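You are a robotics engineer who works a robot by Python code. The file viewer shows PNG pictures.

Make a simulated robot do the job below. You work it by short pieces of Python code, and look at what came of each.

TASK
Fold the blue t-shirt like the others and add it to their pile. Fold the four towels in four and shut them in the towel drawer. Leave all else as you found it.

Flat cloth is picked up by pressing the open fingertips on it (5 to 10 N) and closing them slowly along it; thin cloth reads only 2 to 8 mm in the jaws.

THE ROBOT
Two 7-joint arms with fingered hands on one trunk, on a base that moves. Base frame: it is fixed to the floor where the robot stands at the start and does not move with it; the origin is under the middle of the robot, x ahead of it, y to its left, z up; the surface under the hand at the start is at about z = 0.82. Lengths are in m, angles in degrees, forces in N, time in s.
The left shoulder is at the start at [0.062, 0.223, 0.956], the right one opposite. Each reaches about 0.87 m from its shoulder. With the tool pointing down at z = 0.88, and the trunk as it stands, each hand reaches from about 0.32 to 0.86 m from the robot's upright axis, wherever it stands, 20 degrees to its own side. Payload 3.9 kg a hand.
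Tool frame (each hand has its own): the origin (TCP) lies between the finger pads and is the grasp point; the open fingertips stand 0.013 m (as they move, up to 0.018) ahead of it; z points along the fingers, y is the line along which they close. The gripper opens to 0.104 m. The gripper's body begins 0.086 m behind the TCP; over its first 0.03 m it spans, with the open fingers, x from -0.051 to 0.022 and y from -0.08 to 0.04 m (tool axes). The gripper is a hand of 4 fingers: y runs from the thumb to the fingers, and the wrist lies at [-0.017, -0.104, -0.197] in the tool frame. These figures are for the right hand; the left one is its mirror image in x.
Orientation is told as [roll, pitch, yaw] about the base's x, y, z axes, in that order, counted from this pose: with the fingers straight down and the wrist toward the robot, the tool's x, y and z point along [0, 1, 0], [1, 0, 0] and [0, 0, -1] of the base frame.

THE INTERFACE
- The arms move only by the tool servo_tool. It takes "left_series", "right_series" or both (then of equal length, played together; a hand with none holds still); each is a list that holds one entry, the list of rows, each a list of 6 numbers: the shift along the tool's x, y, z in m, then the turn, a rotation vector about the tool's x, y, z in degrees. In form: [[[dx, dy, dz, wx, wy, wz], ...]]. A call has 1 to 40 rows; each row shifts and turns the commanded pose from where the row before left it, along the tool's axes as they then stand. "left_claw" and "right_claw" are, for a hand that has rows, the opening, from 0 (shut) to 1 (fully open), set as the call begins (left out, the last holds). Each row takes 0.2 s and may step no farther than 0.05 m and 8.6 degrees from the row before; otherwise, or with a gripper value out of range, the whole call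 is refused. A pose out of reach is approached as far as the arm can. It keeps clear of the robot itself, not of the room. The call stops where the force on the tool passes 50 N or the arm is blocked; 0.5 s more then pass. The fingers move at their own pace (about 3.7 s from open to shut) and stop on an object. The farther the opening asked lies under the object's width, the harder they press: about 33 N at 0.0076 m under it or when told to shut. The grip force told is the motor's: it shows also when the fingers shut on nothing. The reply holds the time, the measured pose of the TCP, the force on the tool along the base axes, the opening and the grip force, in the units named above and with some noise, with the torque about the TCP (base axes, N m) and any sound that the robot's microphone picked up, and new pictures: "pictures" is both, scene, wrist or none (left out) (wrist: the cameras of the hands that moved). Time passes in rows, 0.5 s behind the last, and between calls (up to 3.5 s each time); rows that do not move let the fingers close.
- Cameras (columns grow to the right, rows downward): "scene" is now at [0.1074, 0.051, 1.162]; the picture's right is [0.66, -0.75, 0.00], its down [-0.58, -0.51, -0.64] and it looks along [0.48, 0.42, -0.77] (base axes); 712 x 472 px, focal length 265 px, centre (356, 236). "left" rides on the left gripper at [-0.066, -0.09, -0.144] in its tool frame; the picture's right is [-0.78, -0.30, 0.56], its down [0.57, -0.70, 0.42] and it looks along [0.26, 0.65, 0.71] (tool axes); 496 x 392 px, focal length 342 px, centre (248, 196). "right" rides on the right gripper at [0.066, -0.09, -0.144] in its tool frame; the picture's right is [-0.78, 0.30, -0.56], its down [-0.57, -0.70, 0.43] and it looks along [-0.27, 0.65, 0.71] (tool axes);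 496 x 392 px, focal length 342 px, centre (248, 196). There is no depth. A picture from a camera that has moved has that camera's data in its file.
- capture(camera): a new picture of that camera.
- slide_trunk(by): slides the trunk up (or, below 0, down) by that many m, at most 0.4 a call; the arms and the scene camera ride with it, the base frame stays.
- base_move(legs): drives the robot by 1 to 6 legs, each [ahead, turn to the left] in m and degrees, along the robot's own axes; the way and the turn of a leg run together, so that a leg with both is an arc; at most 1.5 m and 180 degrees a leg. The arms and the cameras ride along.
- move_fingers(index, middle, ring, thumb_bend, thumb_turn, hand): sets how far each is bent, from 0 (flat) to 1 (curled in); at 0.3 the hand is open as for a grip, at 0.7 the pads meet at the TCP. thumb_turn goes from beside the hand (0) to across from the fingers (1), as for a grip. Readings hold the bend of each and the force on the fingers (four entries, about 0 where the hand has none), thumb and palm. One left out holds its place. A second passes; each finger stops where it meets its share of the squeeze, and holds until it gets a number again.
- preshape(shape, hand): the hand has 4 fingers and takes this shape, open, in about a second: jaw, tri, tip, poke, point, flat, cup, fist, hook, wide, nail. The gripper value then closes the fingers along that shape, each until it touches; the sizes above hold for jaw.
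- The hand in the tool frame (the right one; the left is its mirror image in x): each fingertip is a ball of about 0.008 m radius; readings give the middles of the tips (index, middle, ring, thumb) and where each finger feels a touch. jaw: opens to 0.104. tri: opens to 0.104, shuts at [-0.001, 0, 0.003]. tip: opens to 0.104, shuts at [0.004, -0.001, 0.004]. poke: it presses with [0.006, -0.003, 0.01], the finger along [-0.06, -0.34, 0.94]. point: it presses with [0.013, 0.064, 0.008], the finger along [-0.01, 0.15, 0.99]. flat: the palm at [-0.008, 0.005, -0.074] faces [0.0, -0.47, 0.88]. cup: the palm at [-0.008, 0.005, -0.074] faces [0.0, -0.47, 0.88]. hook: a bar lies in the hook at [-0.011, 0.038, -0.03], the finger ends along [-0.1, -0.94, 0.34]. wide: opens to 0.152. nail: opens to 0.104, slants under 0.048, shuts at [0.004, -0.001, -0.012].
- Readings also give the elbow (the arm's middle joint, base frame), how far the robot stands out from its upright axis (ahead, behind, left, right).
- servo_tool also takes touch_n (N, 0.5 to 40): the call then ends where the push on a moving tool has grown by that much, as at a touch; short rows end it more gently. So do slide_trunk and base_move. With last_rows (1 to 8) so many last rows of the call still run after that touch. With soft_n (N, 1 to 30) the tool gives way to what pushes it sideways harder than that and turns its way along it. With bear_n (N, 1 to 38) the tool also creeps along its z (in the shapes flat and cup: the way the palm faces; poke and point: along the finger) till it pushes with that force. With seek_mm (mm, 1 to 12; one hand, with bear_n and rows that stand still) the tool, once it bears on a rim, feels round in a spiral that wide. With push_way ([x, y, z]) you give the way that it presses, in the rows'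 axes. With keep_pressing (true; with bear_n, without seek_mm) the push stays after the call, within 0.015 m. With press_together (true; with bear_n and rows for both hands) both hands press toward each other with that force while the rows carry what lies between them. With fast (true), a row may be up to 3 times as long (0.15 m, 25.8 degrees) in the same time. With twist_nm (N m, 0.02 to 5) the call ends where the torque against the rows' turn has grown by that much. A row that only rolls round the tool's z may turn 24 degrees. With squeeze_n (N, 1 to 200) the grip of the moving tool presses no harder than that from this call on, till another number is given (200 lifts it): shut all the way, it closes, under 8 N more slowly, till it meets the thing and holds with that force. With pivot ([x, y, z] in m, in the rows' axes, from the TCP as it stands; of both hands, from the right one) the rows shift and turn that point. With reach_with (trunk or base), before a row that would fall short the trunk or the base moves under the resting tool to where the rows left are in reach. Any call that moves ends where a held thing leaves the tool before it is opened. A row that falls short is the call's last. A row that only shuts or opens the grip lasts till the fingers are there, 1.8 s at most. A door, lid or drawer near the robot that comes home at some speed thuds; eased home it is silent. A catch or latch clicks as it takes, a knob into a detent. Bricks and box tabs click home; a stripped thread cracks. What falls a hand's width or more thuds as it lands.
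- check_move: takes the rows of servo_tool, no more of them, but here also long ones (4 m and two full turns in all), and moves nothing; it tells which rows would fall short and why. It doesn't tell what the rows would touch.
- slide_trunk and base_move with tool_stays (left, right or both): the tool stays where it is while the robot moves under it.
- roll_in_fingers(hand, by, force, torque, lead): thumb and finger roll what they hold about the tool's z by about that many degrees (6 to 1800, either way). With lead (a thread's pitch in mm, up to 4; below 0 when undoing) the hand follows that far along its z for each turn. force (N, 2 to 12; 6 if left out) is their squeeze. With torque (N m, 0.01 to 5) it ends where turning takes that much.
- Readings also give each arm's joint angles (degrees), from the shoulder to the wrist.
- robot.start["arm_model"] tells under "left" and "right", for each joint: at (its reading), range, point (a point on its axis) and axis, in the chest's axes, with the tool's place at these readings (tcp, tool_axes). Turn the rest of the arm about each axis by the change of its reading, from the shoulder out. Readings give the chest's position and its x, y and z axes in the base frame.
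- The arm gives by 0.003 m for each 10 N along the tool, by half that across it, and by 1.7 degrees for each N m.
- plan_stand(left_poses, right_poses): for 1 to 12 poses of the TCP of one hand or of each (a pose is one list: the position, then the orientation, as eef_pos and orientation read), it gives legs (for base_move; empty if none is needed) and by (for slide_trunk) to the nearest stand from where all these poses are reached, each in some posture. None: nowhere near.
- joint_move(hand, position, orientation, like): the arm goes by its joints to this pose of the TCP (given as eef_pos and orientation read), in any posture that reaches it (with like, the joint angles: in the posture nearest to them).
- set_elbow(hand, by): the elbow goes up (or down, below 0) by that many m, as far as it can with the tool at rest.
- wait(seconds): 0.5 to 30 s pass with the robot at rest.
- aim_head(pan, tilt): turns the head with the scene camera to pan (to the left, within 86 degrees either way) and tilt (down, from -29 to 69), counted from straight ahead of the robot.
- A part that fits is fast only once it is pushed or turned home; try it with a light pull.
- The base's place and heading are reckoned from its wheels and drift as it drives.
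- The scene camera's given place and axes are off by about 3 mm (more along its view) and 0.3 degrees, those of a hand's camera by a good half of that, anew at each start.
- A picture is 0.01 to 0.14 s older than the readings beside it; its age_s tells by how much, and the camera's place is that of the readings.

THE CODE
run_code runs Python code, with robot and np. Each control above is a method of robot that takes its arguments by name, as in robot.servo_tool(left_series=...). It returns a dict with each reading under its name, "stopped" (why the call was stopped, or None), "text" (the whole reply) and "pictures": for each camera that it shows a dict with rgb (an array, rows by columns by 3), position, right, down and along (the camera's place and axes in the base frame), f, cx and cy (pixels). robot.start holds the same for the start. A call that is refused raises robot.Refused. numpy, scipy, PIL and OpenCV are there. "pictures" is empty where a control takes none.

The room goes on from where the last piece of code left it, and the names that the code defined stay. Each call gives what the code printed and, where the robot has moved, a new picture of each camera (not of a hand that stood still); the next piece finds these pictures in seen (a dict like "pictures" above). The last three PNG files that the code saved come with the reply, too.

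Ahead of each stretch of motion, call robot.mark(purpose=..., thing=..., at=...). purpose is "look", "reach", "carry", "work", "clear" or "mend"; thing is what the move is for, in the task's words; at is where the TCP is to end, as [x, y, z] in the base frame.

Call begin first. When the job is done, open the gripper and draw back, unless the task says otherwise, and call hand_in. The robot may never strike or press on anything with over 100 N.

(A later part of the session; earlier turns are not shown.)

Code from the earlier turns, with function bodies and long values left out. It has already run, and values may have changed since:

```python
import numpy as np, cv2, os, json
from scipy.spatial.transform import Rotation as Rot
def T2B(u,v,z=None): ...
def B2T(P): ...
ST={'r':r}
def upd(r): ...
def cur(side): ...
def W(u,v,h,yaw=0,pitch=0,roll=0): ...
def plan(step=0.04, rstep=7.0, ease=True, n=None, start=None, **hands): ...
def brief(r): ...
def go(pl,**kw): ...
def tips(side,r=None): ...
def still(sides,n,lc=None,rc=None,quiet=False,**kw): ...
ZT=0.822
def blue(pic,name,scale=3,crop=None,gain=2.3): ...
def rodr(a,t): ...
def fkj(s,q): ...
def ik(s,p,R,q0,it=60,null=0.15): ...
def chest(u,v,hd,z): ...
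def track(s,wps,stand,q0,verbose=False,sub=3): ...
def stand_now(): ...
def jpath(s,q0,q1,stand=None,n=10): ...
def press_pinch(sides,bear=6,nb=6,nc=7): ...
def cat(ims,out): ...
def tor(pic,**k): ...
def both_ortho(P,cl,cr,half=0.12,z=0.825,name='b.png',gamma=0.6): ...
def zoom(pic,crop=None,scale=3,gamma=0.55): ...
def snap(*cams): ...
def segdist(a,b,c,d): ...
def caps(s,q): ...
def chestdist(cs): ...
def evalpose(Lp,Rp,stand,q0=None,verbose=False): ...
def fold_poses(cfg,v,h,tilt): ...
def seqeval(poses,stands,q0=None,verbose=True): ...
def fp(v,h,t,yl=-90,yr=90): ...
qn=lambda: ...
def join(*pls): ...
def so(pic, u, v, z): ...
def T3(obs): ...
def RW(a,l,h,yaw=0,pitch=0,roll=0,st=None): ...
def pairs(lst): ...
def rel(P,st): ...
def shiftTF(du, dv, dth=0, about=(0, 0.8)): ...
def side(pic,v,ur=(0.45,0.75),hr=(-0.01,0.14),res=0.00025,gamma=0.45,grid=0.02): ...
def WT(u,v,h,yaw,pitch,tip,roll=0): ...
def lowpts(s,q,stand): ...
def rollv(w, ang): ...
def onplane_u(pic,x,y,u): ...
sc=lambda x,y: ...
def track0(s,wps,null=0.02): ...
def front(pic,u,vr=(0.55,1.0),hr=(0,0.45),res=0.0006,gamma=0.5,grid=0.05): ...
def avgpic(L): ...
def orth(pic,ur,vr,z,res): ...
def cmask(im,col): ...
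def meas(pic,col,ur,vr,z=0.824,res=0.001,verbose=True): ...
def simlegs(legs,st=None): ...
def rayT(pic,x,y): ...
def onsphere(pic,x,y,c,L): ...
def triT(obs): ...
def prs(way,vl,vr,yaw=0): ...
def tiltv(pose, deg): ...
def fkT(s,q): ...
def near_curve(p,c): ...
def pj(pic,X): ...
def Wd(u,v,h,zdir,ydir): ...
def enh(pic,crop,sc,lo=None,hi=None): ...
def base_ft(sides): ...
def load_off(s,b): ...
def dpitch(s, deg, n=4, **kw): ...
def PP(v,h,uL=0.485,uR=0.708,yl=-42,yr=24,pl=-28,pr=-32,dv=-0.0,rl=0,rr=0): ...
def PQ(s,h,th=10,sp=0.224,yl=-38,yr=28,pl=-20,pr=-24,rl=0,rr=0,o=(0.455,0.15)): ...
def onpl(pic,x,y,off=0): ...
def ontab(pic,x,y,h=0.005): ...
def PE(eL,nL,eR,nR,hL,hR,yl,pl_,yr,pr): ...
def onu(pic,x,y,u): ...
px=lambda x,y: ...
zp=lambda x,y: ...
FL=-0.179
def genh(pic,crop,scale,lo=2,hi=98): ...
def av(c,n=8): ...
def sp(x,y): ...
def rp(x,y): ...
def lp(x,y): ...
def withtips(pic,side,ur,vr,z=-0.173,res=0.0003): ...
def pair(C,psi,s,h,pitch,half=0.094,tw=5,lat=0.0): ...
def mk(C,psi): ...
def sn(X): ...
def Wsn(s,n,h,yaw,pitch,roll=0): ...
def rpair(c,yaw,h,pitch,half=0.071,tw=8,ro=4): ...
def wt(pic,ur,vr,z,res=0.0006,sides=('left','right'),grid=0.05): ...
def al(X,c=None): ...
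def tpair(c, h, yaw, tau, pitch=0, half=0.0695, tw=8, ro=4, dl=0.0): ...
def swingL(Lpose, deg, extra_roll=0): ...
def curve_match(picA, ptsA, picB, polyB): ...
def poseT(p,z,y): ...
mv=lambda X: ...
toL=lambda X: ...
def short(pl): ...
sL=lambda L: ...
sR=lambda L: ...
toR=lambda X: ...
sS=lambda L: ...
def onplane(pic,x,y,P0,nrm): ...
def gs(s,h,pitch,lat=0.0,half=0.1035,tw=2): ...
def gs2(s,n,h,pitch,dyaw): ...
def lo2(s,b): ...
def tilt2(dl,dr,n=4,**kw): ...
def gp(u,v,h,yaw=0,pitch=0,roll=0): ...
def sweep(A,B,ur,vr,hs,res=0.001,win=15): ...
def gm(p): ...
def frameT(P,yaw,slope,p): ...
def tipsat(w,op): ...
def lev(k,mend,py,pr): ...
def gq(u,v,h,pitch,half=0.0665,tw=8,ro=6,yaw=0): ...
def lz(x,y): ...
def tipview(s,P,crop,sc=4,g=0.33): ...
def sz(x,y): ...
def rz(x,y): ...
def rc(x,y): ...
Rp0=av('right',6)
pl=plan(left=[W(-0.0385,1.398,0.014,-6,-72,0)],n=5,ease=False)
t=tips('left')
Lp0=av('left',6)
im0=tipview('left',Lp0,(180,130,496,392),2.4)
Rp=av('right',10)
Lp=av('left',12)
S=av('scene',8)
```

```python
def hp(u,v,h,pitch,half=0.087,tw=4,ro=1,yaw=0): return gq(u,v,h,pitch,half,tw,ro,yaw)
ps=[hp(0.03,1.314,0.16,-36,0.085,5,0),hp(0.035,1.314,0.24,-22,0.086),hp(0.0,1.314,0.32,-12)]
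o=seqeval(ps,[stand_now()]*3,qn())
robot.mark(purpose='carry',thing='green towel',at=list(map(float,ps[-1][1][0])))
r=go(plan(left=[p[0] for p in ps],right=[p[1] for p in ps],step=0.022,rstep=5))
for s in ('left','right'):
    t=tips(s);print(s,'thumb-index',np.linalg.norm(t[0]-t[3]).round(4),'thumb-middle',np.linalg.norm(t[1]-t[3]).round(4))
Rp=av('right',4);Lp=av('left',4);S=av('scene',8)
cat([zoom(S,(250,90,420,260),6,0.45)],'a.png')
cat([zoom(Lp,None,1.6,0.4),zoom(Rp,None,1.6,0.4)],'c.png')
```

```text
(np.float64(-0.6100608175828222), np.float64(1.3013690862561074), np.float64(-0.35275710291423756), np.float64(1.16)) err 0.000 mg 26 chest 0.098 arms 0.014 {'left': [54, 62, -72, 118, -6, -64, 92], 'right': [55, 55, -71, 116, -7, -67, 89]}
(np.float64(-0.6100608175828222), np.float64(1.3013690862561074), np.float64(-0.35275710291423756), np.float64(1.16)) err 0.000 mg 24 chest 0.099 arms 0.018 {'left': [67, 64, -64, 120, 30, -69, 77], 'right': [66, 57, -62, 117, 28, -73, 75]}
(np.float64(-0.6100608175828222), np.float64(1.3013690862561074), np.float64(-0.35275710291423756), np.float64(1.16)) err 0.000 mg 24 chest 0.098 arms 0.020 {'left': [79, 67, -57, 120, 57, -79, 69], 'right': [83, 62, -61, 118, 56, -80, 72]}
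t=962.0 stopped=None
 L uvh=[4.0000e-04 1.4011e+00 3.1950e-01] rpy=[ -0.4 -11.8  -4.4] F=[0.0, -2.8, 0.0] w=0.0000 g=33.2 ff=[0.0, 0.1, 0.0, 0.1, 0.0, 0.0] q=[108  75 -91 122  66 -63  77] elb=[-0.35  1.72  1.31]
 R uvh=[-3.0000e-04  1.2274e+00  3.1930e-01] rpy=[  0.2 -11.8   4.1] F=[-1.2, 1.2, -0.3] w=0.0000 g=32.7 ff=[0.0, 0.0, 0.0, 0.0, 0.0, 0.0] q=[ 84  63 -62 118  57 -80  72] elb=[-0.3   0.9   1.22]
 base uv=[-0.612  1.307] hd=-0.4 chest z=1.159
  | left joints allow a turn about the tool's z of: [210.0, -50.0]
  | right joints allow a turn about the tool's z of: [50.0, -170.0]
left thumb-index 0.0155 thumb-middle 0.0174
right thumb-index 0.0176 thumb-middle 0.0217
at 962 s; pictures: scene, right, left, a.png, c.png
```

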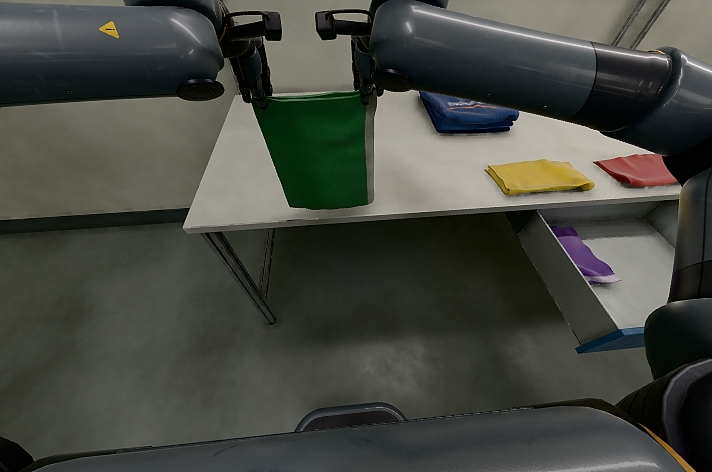

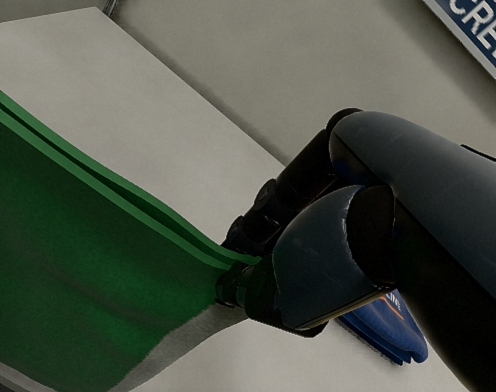

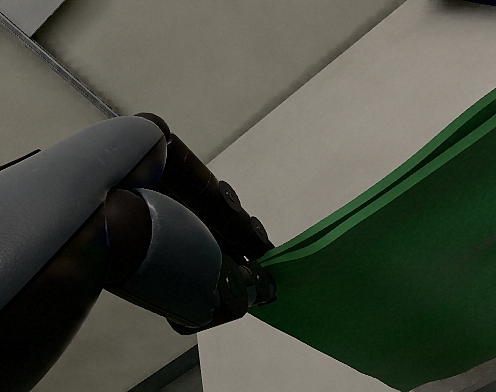

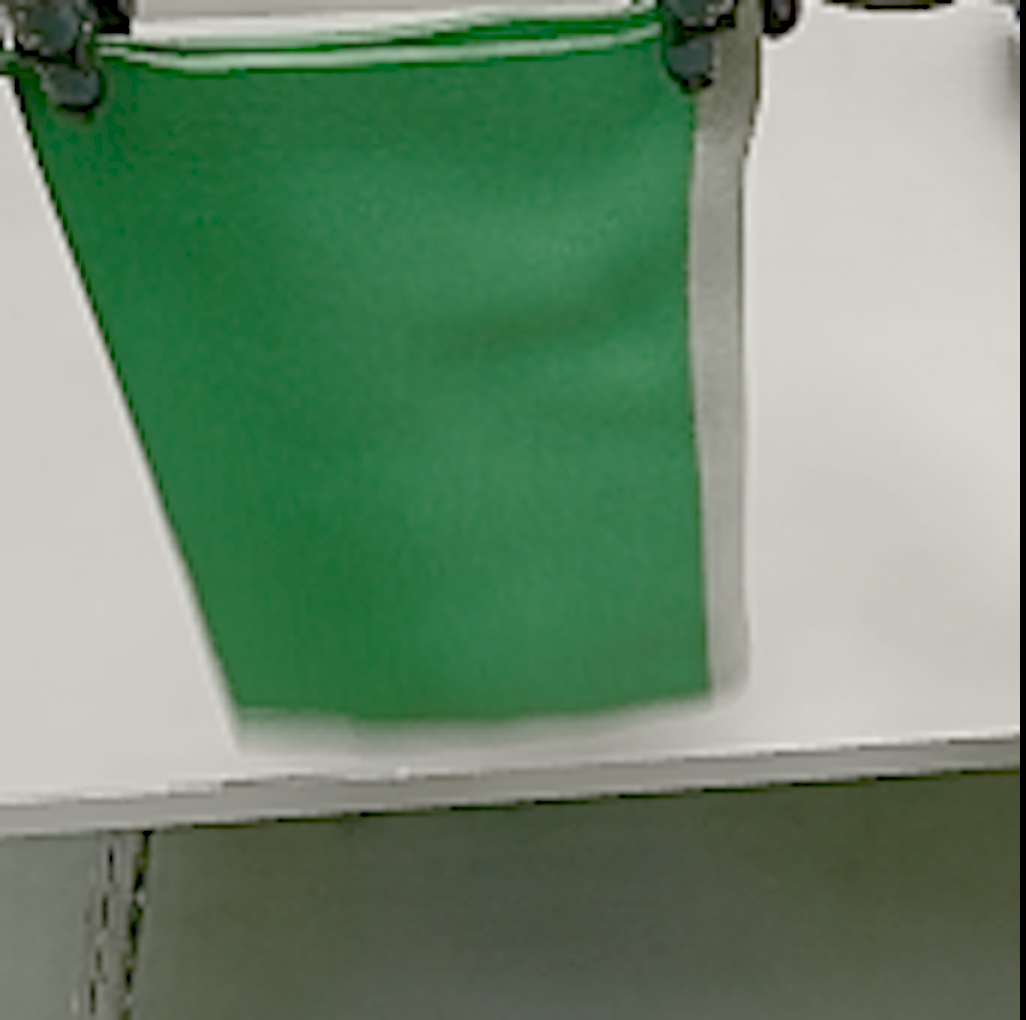

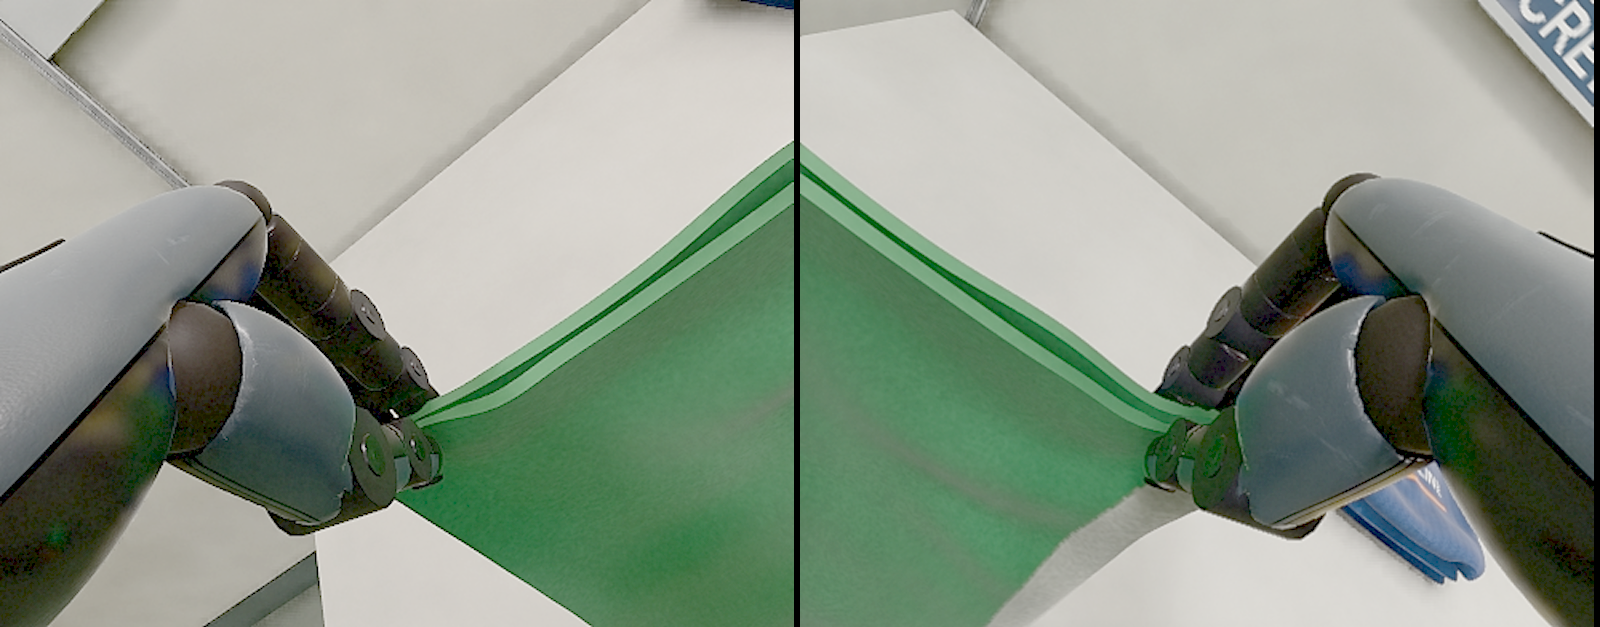

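```python
for p in [(0,222),(0,330),(0,440),(100,430)]: print(p,ontab(S,*p,-0.822))
F_=FL
A=[(-0.07,0.32,-12),(-0.27,F_+0.30,-8),(-0.24,F_+0.25,0),(-0.17,F_+0.215,5),(-0.07,F_+0.17,0),(-0.10,F_+0.12,-10),(-0.17,F_+0.04,-12)]
for bu in (-0.68,-0.74):
  for cz in (1.16,1.05):
    ps=[hp(u,0.335,h,p,0.0855) for u,h,p in A]
    ps[0]=hp(bu+0.61,0.335,0.32,-12)
    o=seqeval(ps,[(bu,0.335,0,cz)]*len(ps),qn(),False)
    print(bu,cz,'err',[round(float(x['err']),3) for x in o],'mg',[round(x['mg']) for x in o],'dc',round(min(x['dc'] for x in o),3),'da',round(min(x['da'] for x in o),3))
```

```text
(0, 222) [ 0.9167  3.5964 -0.822 ]
(0, 330) [ 0.1346  3.064  -0.822 ]
(0, 440) [-0.343   2.7389 -0.822 ]
(100, 430) [-0.346   2.3492 -0.822 ]
-0.68 1.16 err [0.0, 0.0, 0.0, 0.0, 0.0, 0.0, 0.0] mg [23, 1, 11, 20, 38, 43, 44] dc -0.015 da 0.017
-0.68 1.05 err [0.0, 0.049, 0.002, 0.0, 0.0, 0.0, 0.0] mg [33, 0, 0, 11, 31, 25, 23] dc 0.069 da -0.008
-0.74 1.16 err [0.0, 0.0, 0.0, 0.0, 0.0, 0.0, 0.0] mg [23, 0, 11, 30, 55, 52, 52] dc 0.074 da 0.017
-0.74 1.05 err [0.0, 0.0, 0.0, 0.0, 0.0, 0.0, 0.0] mg [33, 0, 6, 24, 46, 38, 33] dc 0.084 da 0.017
at 962 s; pictures: none, as the robot has not moved
```

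```python
p=hp(-0.07,1.307,0.315,-8,0.0852)
robot.mark(purpose='carry',thing='green towel',at=list(map(float,W(-0.16,0.257,0.13)[0])))
r=go(plan(left=[p[0]],right=[p[1]],step=0.025))
r=upd(robot.base_move(legs=[[-0.15,90],[-0.885,0],[0.03,-90]]));brief(r)
for s in ('left','right'):
    t=tips(s);print(s,'thumb-index',np.linalg.norm(t[0]-t[3]).round(4),'thumb-middle',np.linalg.norm(t[1]-t[3]).round(4))
```

```text
t=963.9 stopped=None
 L uvh=[-0.0698  1.392   0.3148] rpy=[-0.3 -8.  -3.8] F=[0.3, -0.4, -0.1] w=0.0000 g=33.2 ff=[0.0, 0.1, 0.0, 0.1, 0.1, 0.0] q=[110  79 -88 133  71 -69  81] elb=[-0.37  1.73  1.31]
 R uvh=[-0.0697  1.2217  0.3154] rpy=[ 0.7 -8.5  3.7] F=[-0.8, -0.4, -0.6] w=0.0000 g=33.1 ff=[0.1, 0.0, 0.0, 0.1, 0.0, 0.1] q=[ 83  69 -58 131  63 -84  77] elb=[-0.33  0.88  1.23]
 base uv=[-0.612  1.307] hd=-0.4 chest z=1.159
  | left joints allow a turn about the tool's z of: [230.0, -50.0]
  | right joints allow a turn about the tool's z of: [50.0, -230.0]
t=976.5 stopped=None
 L uvh=[-0.17    0.3841  0.3144] rpy=[-0.3 -7.8 -4.9] F=[-0.1, -1.6, 0.2] w=0.0000 g=32.8 ff=[0.0, 0.1, 0.0, 0.1, 0.1, 0.0] q=[112  79 -89 133  71 -69  82] elb=[-0.46  0.73  1.31]
 R uvh=[-0.1744  0.2134  0.3151] rpy=[ 0.7 -8.4  2.4] F=[-1.0, 0.6, -0.7] w=0.0000 g=32.7 ff=[0.0, 0.0, 0.0, 0.0, 0.0, 0.0] q=[ 83  69 -58 131  64 -84  77] elb=[-0.44 -0.13  1.23]
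 base uv=[-0.714  0.302] hd=-1.7 chest z=1.159
left thumb-index 0.0148 thumb-middle 0.0155
right thumb-index 0.018 thumb-middle 0.0202
at 976 s; pictures: scene, right, left
```

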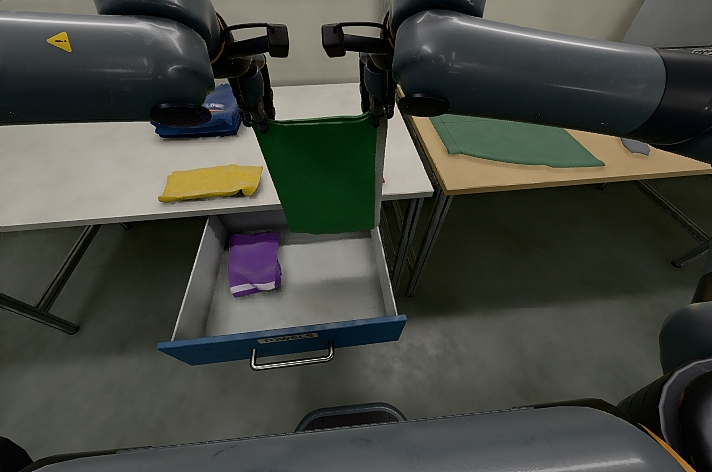

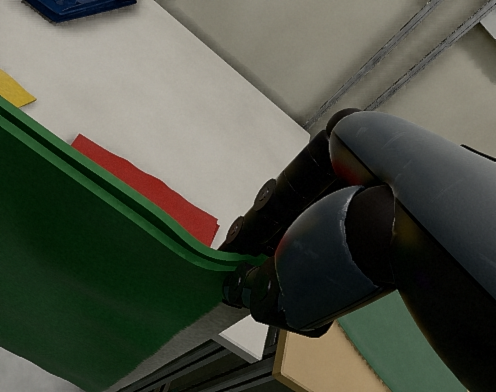

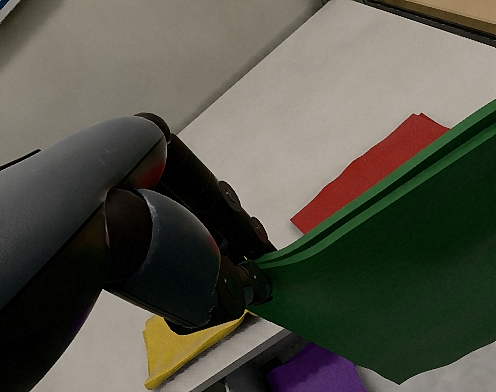

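```python
S=av('scene',10);Lp=av('left',4);Rp=av('right',4)
im=np.asarray(S['rgb']).astype(float).mean(2)
pts=[]
for x in list(range(10,200,12))+[390,400,410,420,428]:
    y0=int(226-(x-10)*0.081);col=im[y0-7:y0+6,x];g=-(col[1:]-col[:-1]);k=np.argmax(g>0.45*g.max())
    pts.append(ontab(S,x,y0-7+k+0.5,0)[:2])
pts=np.array(pts);pf=np.polyfit(pts[:,1],pts[:,0],1);print(pts.round(3).tolist(),pf,np.degrees(pf[0]))
Y=meas(S,'yellow',(0.0,0.3),(0.45,0.95))
cat([zoom(S,(140,150,450,380),3.4,0.5)],'a.png')
```

```text
[[-0.027, 1.163], [-0.027, 1.133], [-0.027, 1.103], [-0.027, 1.073], [-0.027, 1.043], [-0.027, 1.013], [-0.026, 0.982], [-0.026, 0.952], [-0.026, 0.921], [-0.026, 0.89], [-0.026, 0.858], [-0.026, 0.827], [-0.026, 0.795], [-0.025, 0.763], [-0.025, 0.731], [-0.025, 0.699], [-0.025, 0.129], [-0.024, 0.099], [-0.024, 0.069], [-0.018, 0.037], [-0.025, 0.014]] [-0.00350424 -0.0230052 ] -0.20077822156646885
yellow centroid [0.0904 0.6611] area 0.0383 rect ang -0.7 ext [0.157 0.288] corners FL,FR,NR,NL [[0.151, 0.795], [0.147, 0.519], [0.016, 0.536], [0.026, 0.798]]
at 977 s; pictures: a.png
```

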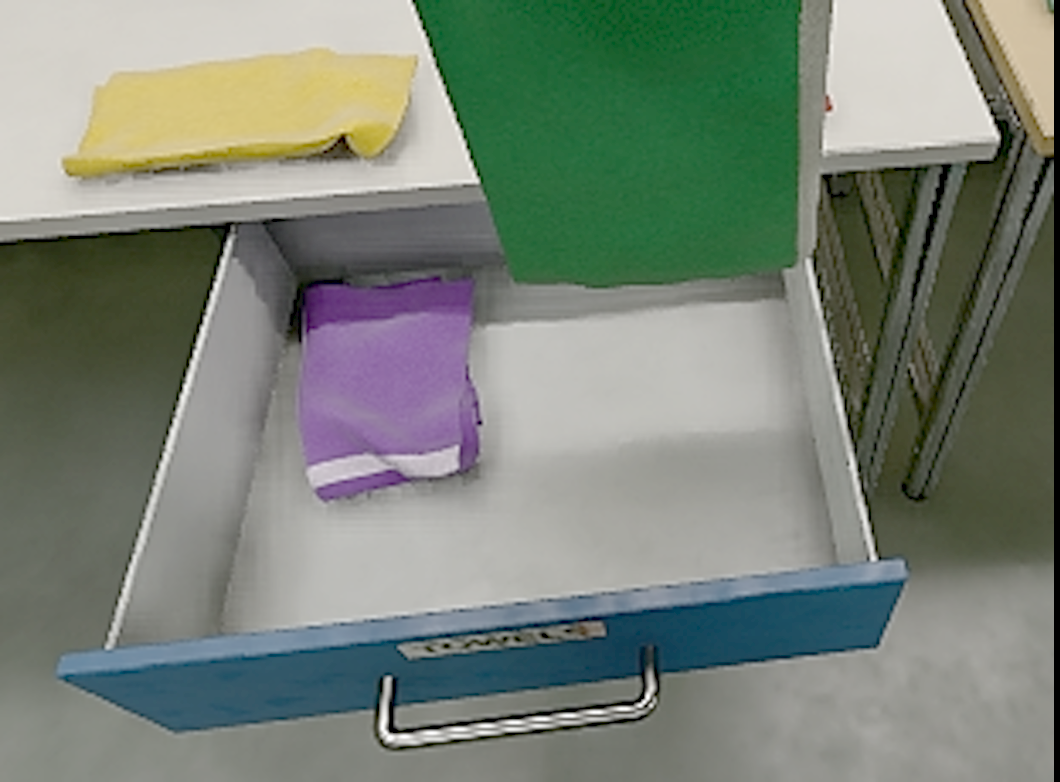

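```python
shiftTF(Y['c'][0]-0.122,Y['c'][1]-0.673,0.2,about=(0.122,0.673))
brief(ST['r'])
Sc=dict(S);Sc['cx']=S['cx']-4.5;Sc['cy']=S['cy']-2.5
def sz(x,y): return (Sc,140+x/3.4-0.5,150+y/3.4-0.5)
print('wall tops',[ontab(*sz(*p),-0.04).round(3).tolist() for p in [(108,648),(235,226),(875,560),(812,260)]])
print('front panel inner top',[ontab(*sz(*p),-0.032).round(3).tolist() for p in [(62,656),(903,560)]])
print('floor',[ontab(*sz(*p),FL).round(3).tolist() for p in [(222,632),(835,560),(785,295),(300,280)]])
print('purple',[ontab(*sz(*p),FL+0.01).round(3).tolist() for p in [(322,498),(478,465),(472,282),(305,285)]])
print('table edge via hands',ontab(Lp,290,330,0),ontab(Lp,185,391,0),ontab(Rp,262,360,0),ontab(Rp,213,335,0))
print('hang lower edge',triT([sz(512,280),(Lp,402,380)]),triT([sz(797,265),(Rp,104,389)]))
for u in (-0.10,-0.14,-0.18): print(onu(*sz(512,280),u),onu(*sz(812,258),u))
```

```text
t=976.5 stopped=None
 L uvh=[-0.1393  0.3969  0.3144] rpy=[-0.3 -7.8 -5.1] F=[-0.1, -1.6, 0.2] w=0.0000 g=32.8 ff=[0.0, 0.1, 0.0, 0.1, 0.1, 0.0] q=[112  79 -89 133  71 -69  82] elb=[-0.43  0.74  1.31]
 R uvh=[-0.1444  0.2262  0.3151] rpy=[ 0.7 -8.4  2.2] F=[-1.0, 0.6, -0.7] w=0.0000 g=32.7 ff=[0.0, 0.0, 0.0, 0.0, 0.0, 0.0] q=[ 83  69 -58 131  64 -84  77] elb=[-0.41 -0.11  1.23]
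 base uv=[-0.684  0.317] hd=-1.9 chest z=1.159
wall tops [[-0.347, 0.669, -0.04], [0.007, 0.665, -0.04], [-0.348, 0.182, -0.04], [-0.089, 0.177, -0.04]]
front panel inner top [[-0.351, 0.691, -0.032], [-0.353, 0.165, -0.032]]
floor [[-0.294, 0.67, -0.179], [-0.294, 0.184, -0.179], [-0.019, 0.18, -0.179], [0.058, 0.668, -0.179]]
purple [[-0.194, 0.606, -0.169], [-0.178, 0.476, -0.169], [0.027, 0.492, -0.169], [0.042, 0.657, -0.169]]
table edge via hands [-0.0066  0.5125  0.    ] [ 0.011   0.7209 -0.    ] [-0.0071  0.0001  0.    ] [-0.0152  0.0917  0.    ]
hang lower edge (array([-0.1413,  0.4092,  0.0335]), [0.0019, 0.0019]) (array([-0.1454,  0.2023,  0.0262]), [0.0015, 0.0015])
[-0.1     0.4212 -0.0168] [-0.1     0.1802 -0.0237]
[-0.14    0.4114  0.0321] [-0.14    0.1915  0.0258]
[-0.18    0.4016  0.0809] [-0.18    0.2028  0.0753]
at 977 s; pictures: none, as the robot has not moved
```

```python
vm=0.336;hf=0.0852
a=[hp(-0.165,0.333,0.27,-8,hf),hp(-0.187,vm,0.19,-8,hf),hp(-0.18,vm,FL+0.30,-8,hf)]
b_=[hp(-0.16,vm,FL+0.281,-8,hf),hp(-0.125,vm,FL+0.263,-8,hf),hp(-0.092,vm,FL+0.237,-10,hf),hp(-0.068,vm,FL+0.203,-12,hf),hp(-0.058,vm,FL+0.175,-14,hf)]
o=seqeval(a+b_,[stand_now()]*8,qn(),False);print([round(float(x['err']),3) for x in o],[round(x['mg']) for x in o],min(x['dc'] for x in o))
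p1=plan(left=[p[0] for p in a],right=[p[1] for p in a],step=0.024)
p2=plan(left=[p[0] for p in b_],right=[p[1] for p in b_],step=0.014,start={s:p1[s][-1] for s in p1})
pl=join(p1,p2);print(len(pl['left']))
robot.mark(purpose='work',thing='green towel',at=list(map(float,b_[-1][1][0])))
r=go(pl)
for s in ('left','right'):
    t=tips(s);print(s,'thumb-index',np.linalg.norm(t[0]-t[3]).round(4),'thumb-middle',np.linalg.norm(t[1]-t[3]).round(4))
Rp=av('right',4);Lp=av('left',4);S=av('scene',8)
cat([zoom(S,(200,170,420,350),4.6,0.45)],'a.png')
cat([zoom(Lp,None,1.6,0.4),zoom(Rp,None,1.6,0.4)],'c.png')
```

```text
[0.0, 0.0, 0.0, 0.0, 0.0, 0.0, 0.0, 0.0] [2, 0, 4, 9, 17, 25, 33, 38] 0.08738193643505382
26
t=982.8 stopped=None
 L uvh=[-0.0579  0.4202 -0.004 ] rpy=[  0.  -13.7  -4.3] F=[0.2, -0.7, 0.2] w=0.0000 g=32.8 ff=[0.1, 0.0, 0.0, 0.0, 0.1, 0.0] q=[ 32  46 -57 106   4 -60  71] elb=[-0.43  0.71  0.99]
 R uvh=[-0.058   0.2506 -0.0046] rpy=[ -0.1 -14.    4.2] F=[-1.1, -0.5, -0.3] w=0.0000 g=32.5 ff=[0.0, 0.0, 0.1, 0.0, 0.0, 0.0] q=[ 58  47 -85 102  10 -58  93] elb=[-0.38 -0.06  1.07]
 base uv=[-0.684  0.317] hd=-1.9 chest z=1.158
  | left joints allow a turn about the tool's z of: [60.0, -40.0]
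  | right joints allow a turn about the tool's z of: [50.0, -360.0]
left thumb-index 0.0148 thumb-middle 0.0155
right thumb-index 0.018 thumb-middle 0.0202
at 983 s; pictures: scene, right, left, a.png, c.png
```

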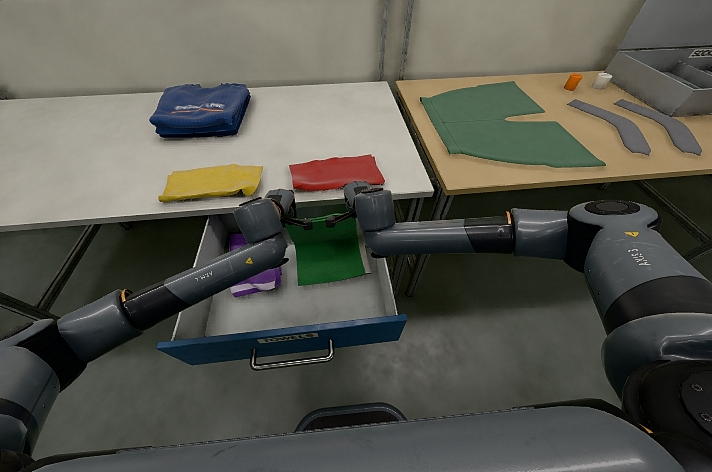

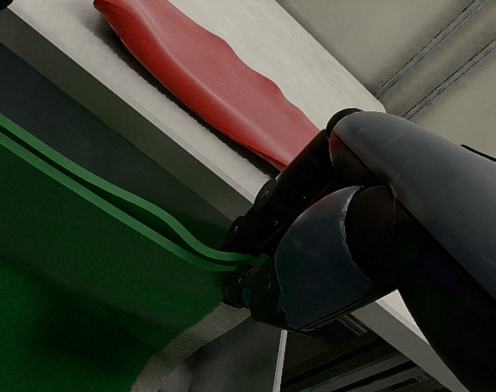

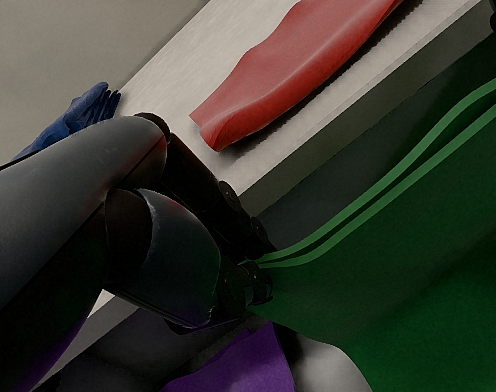

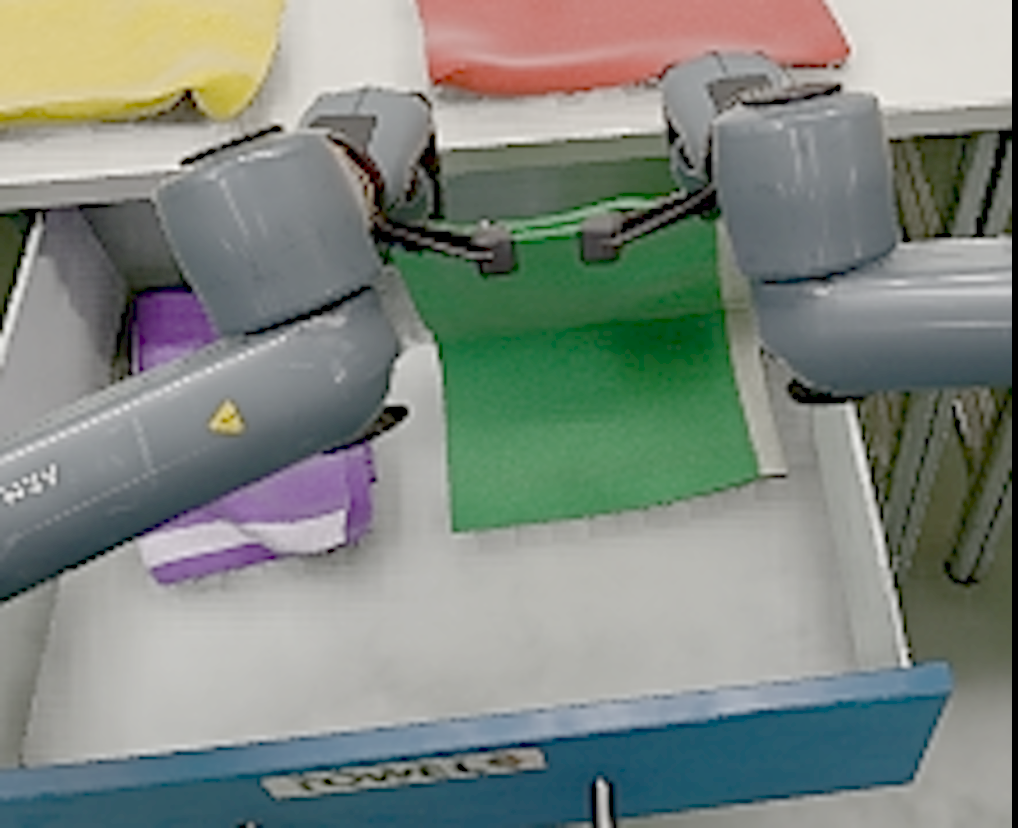

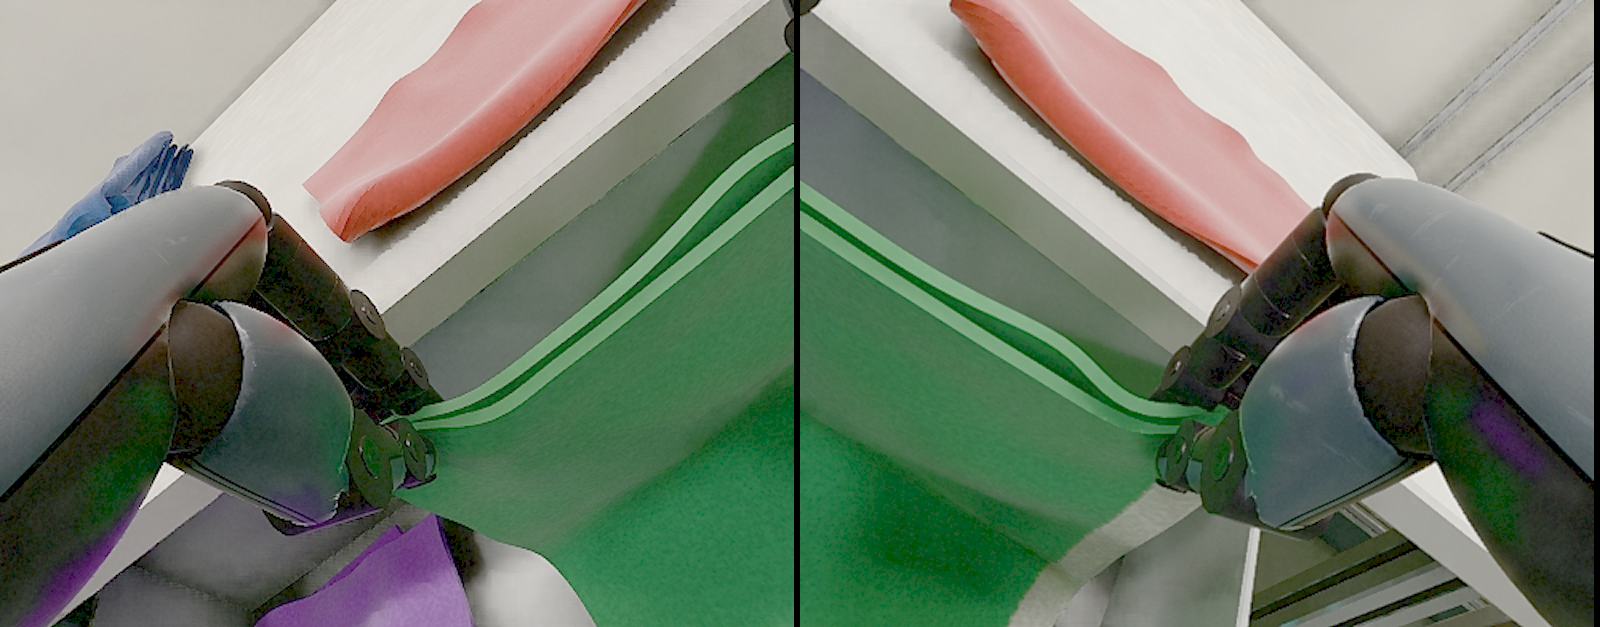

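```python
S=av('scene',20);Sc=dict(S);Sc['cx']=S['cx']-4.5;Sc['cy']=S['cy']-2.5
cat([zoom(S,(270,205,390,300),8.5,0.45)],'a.png')
def sz(x,y): return (Sc,200+x/4.6-0.5,170+y/4.6-0.5)
print(ontab(*sz(455,531),FL+0.008),ontab(*sz(620,513),FL+0.008),ontab(*sz(785,477),FL+0.012),ontab(*sz(442,360),FL+0.015),ontab(*sz(760,370),FL+0.015))
for s,P in (('left',Lp),('right',Rp)): print(s,(pj(Sc,B2T(P['position'])-[0,0,ZT])+0.5-[200,170])*4.6)
```

```text
[-0.1795  0.4229 -0.171 ] [-0.179   0.3165 -0.171 ] [-0.1675  0.2063 -0.167 ] [-0.0485  0.4316 -0.164 ] [-0.0831  0.2105 -0.164 ]
left [489.12492584 239.83375643]
right [608.9443468  234.26769122]
at 983 s; pictures: a.png
```

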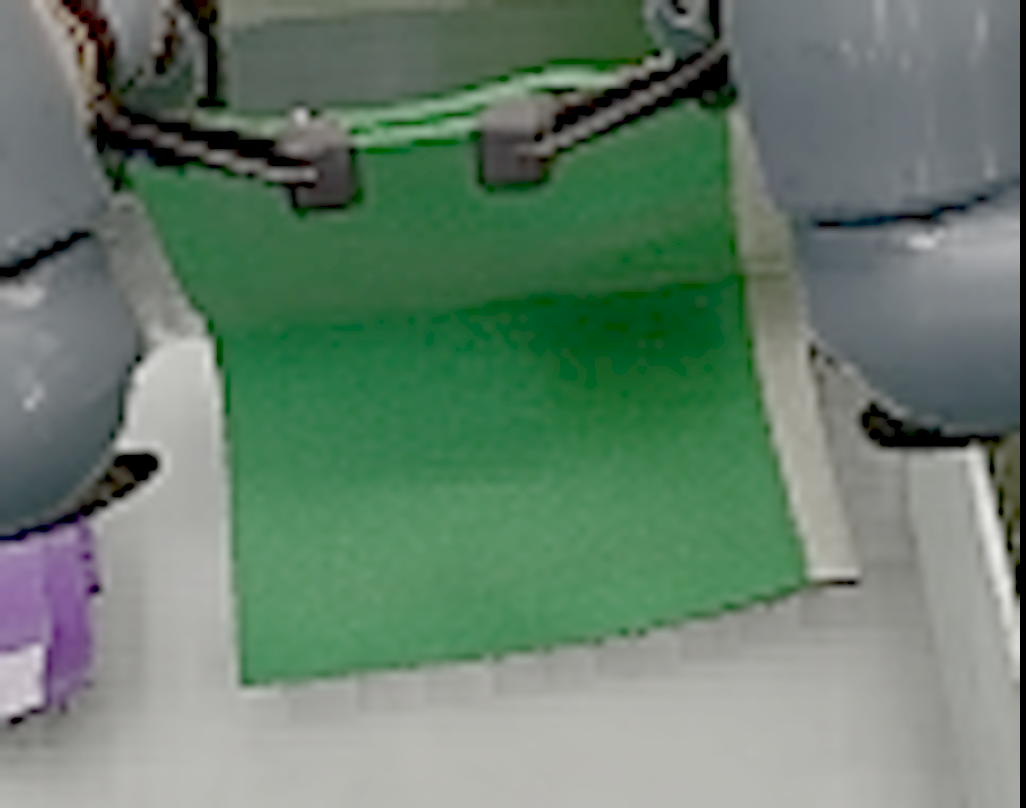

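```python
print('right wall top',ontab(Rp,283,333,-0.04),ontab(Rp,275,390,-0.04))
def rimclear(Q,stand):
    cp,cR=chest(*stand);out={}
    rim={'front':([-0.355,0.165,-0.036],[-0.355,0.69,-0.036]),'right':([-0.35,0.178,-0.044],[0,0.178,-0.044]),'left':([-0.35,0.673,-0.044],[0,0.673,-0.044]),'table':([-0.001,0,-0.004],[-0.001,1.7,-0.004])}
    for s in Q:
        C=[(cp+cR@a,cp+cR@b,r_) for a,b,r_ in caps(s,np.radians(Q[s]))]
        for k,(a,b) in rim.items():
            A=np.array(T2B(a[0],a[1],ZT+a[2]));B=np.array(T2B(b[0],b[1],ZT+b[2]))
            d=[segdist(c[0],c[1],A,B)-c[2]-0.005 for c in C];i=int(np.argmin(d))
            if d[i]<0.06: out[s[0]+k]=(round(float(d[i]),3),i)
    return out
def hq(u,v,h,pitch,lean=0):
    L,R=hp(u,v,h,pitch,hf);Rm=Rot.from_rotvec(np.radians(-lean)*(np.array(T2B(1,0,0))-np.array(T2B(0,0,0)))).as_matrix()
    return (L[0],Rm@L[1]),(R[0],Rm@R[1])
fb=[hq(-0.075,0.335,FL+0.15,-14,1),hq(-0.105,0.333,FL+0.11,-14,2),hq(-0.135,0.331,FL+0.07,-13,3),hq(-0.153,0.330,FL+0.042,-12,3)]
print(rimclear(qn(),stand_now()))
o=seqeval(fb,[stand_now()]*4,qn())
for x in o: print(rimclear(x['q'],stand_now()))
```

```text
right wall top [-0.0493  0.1927 -0.04  ] [-0.0854  0.1925 -0.04  ]
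{'ltable': (0.012, 3), 'rright': (0.028, 3), 'rtable': (0.017, 3)}
(np.float64(-0.6824916118822031), np.float64(0.31968320927440297), np.float64(-1.852757102914238), np.float64(1.1581)) err 0.000 mg 38 chest 0.084 arms 0.016 {'left': [28, 46, -57, 106, 0, -58, 74], 'right': [49, 45, -79, 102, 4, -60, 88]}
(np.float64(-0.6824916118822031), np.float64(0.31968320927440297), np.float64(-1.852757102914238), np.float64(1.1581)) err 0.000 mg 39 chest 0.081 arms 0.017 {'left': [22, 45, -58, 105, -8, -55, 78], 'right': [41, 43, -78, 101, -4, -60, 88]}
(np.float64(-0.6824916118822031), np.float64(0.31968320927440297), np.float64(-1.852757102914238), np.float64(1.1581)) err 0.000 mg 41 chest 0.077 arms 0.017 {'left': [17, 43, -59, 103, -14, -52, 81], 'right': [35, 40, -77, 99, -10, -60, 88]}
(np.float64(-0.6824916118822031), np.float64(0.31968320927440297), np.float64(-1.852757102914238), np.float64(1.1581)) err 0.000 mg 43 chest 0.073 arms 0.017 {'left': [14, 41, -60, 101, -18, -50, 83], 'right': [30, 39, -77, 97, -14, -59, 88]}
{'ltable': (0.035, 3), 'rright': (0.015, 3), 'rtable': (0.035, 3)}
{'rright': (0.012, 3)}
{'rright': (0.012, 2)}
{'lfront': (0.037, 1), 'rfront': (0.04, 1), 'rright': (0.001, 2)}
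at 983 s; pictures: none, as the robot has not moved
```

```python
fb=[hq(-0.075,0.336,FL+0.15,-14,2),hq(-0.105,0.336,FL+0.11,-14,4),hq(-0.135,0.336,FL+0.072,-13,6),hq(-0.146,0.336,FL+0.058,-12,6)]
robot.mark(purpose='work',thing='green towel',at=list(map(float,W(-0.153,0.251,FL+0.04)[0])))
r=go(plan(left=[p[0] for p in fb],right=[p[1] for p in fb],step=0.015))
for s in ('left','right'):
    t=tips(s);print(s,'thumb-index',np.linalg.norm(t[0]-t[3]).round(4),'thumb-middle',np.linalg.norm(t[1]-t[3]).round(4))
Rp=av('right',8);Lp=av('left',8);S=av('scene',8)
cat([zoom(S,(220,190,420,350),5,0.45)],'a.png')
cat([zoom(Lp,None,1.6,0.4),zoom(Rp,None,1.6,0.4)],'c.png')
```

```text
t=985.8 stopped=None
 L uvh=[-0.1457  0.4211 -0.1213] rpy=[ -6.2 -12.6  -2.5] F=[0.4, -0.6, 0.7] w=0.0000 g=33.2 ff=[0.1, 0.0, 0.1, 0.1, 0.1, 0.1] q=[ 14  44 -59 102 -16 -48  84] elb=[-0.51  0.72  0.95]
 R uvh=[-0.1465  0.2514 -0.1206] rpy=[ -5.8 -11.5   5.3] F=[-1.1, -0.7, -0.2] w=0.0000 g=33.3 ff=[0.0, 0.0, 0.0, 0.0, 0.0, 0.0] q=[ 48  42 -94 100  -5 -64 100] elb=[-0.41 -0.05  1.02]
 base uv=[-0.684  0.317] hd=-1.9 chest z=1.160
  | left joints allow a turn about the tool's z of: [350.0, -40.0]
  | right joints allow a turn about the tool's z of: [40.0, -280.0]
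left thumb-index 0.0148 thumb-middle 0.0155
right thumb-index 0.018 thumb-middle 0.0202
at 986 s; pictures: scene, right, left, a.png, c.png
```

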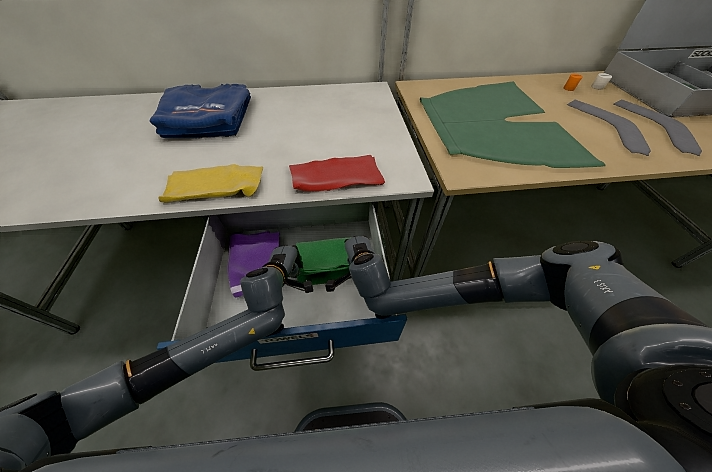

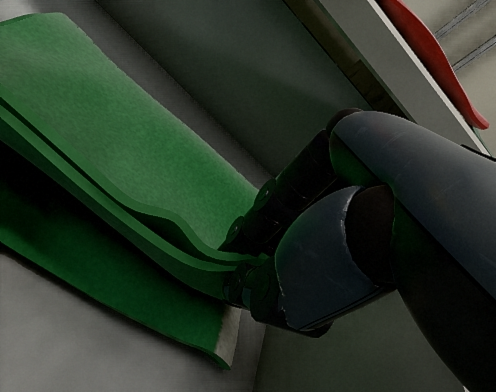

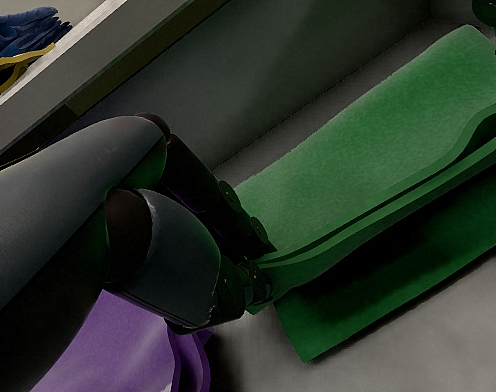

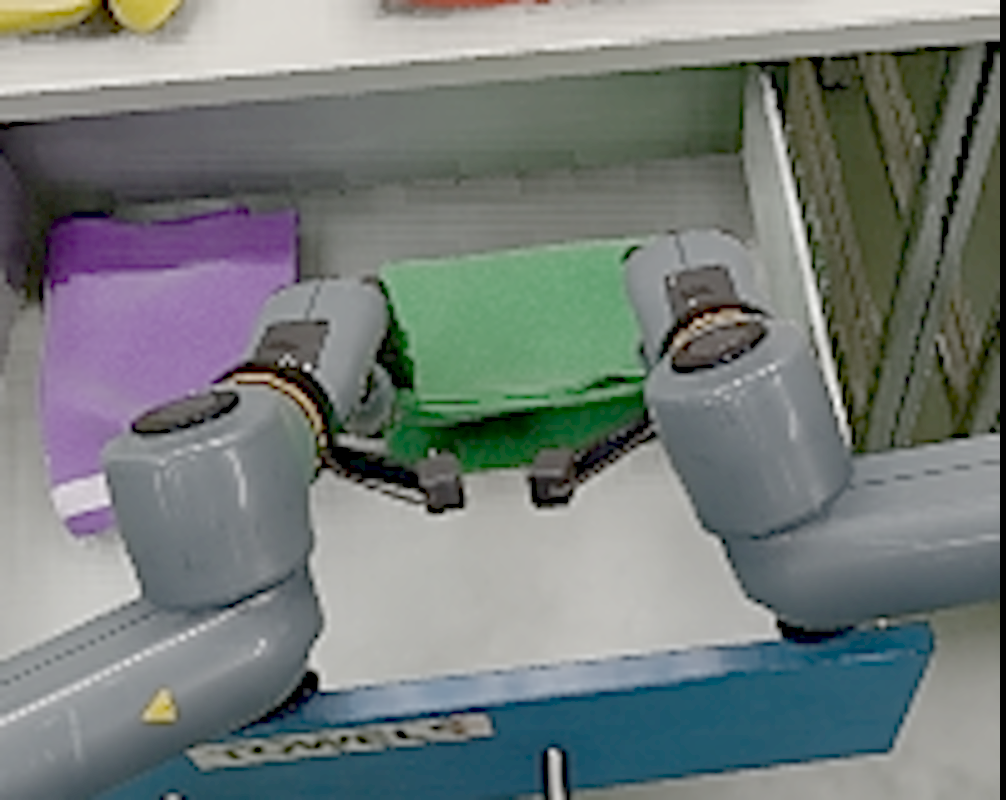

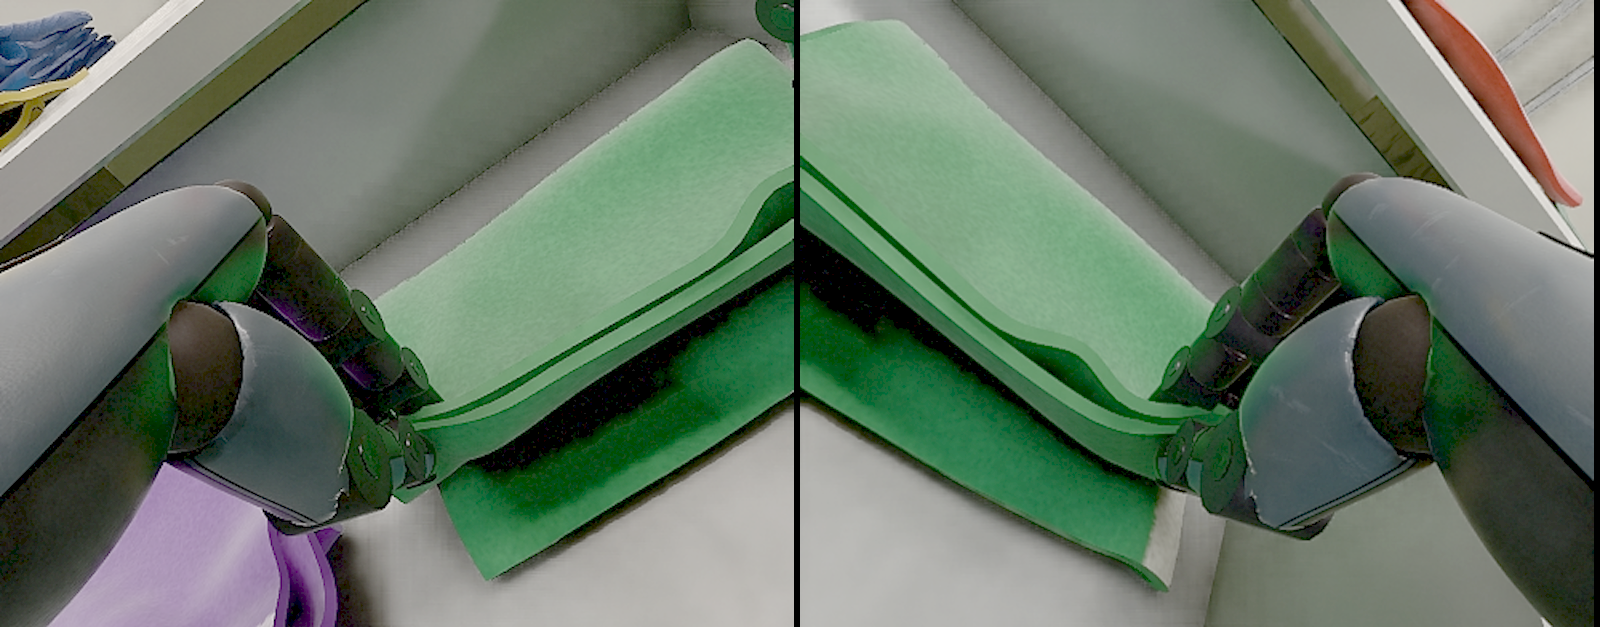

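```python
for h in (0.004,0.010): print(ontab(Lp,305,362,FL+h),ontab(Lp,400,300,FL+h),ontab(Lp,275,306,FL+h),'|',ontab(Rp,230,368,FL+h-0.004),ontab(Rp,120,318,FL+h-0.004),ontab(Rp,241,310,FL+h))
print('crest',ontab(Lp,240,188,FL+0.025),ontab(Lp,465,25,FL+0.025),ontab(Rp,255,187,FL+0.025),ontab(Rp,62,14,FL+0.025))
print('wall foot',ontab(Rp,255,391,FL),ontab(Rp,268,335,FL))
cat([zoom(Lp,(220,230,400,392),4.2,0.33),zoom(Rp,(120,230,300,392),4.2,0.33)],'c.png')
print(tips('left')-[0,0,ZT+FL],tips('right')-[0,0,ZT+FL])
```

```text
[-0.1759  0.4278 -0.175 ] [-0.1717  0.3668 -0.175 ] [-0.1348  0.4335 -0.175 ] | [-0.1621  0.202  -0.179 ] [-0.177   0.2774 -0.179 ] [-0.1252  0.2091 -0.175 ]
[-0.179   0.4261 -0.169 ] [-0.1749  0.3671 -0.169 ] [-0.1393  0.4316 -0.169 ] | [-0.1658  0.2061 -0.173 ] [-0.1802  0.2788 -0.173 ] [-0.1303  0.2131 -0.169 ]
crest [-0.0303  0.4215 -0.154 ] [-0.0164  0.2025 -0.154 ] [-0.0314  0.2451 -0.154 ] [-0.0456  0.4292 -0.154 ]
wall foot [-0.1643  0.1791 -0.179 ] [-0.1236  0.178  -0.179 ]
[[-0.14328583  0.41383193  0.05467056]
 [-0.14123672  0.43120321  0.05250496]
 [-0.14371359  0.45015895  0.05482768]
 [-0.15452763  0.42323217  0.05262428]] [[-0.14370816  0.25885794  0.05477351]
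 [-0.13670348  0.24112461  0.05570258]
 [-0.1446811   0.22234891  0.06020711]
 [-0.15620258  0.24593817  0.05362059]]
at 986 s; pictures: c.png
```

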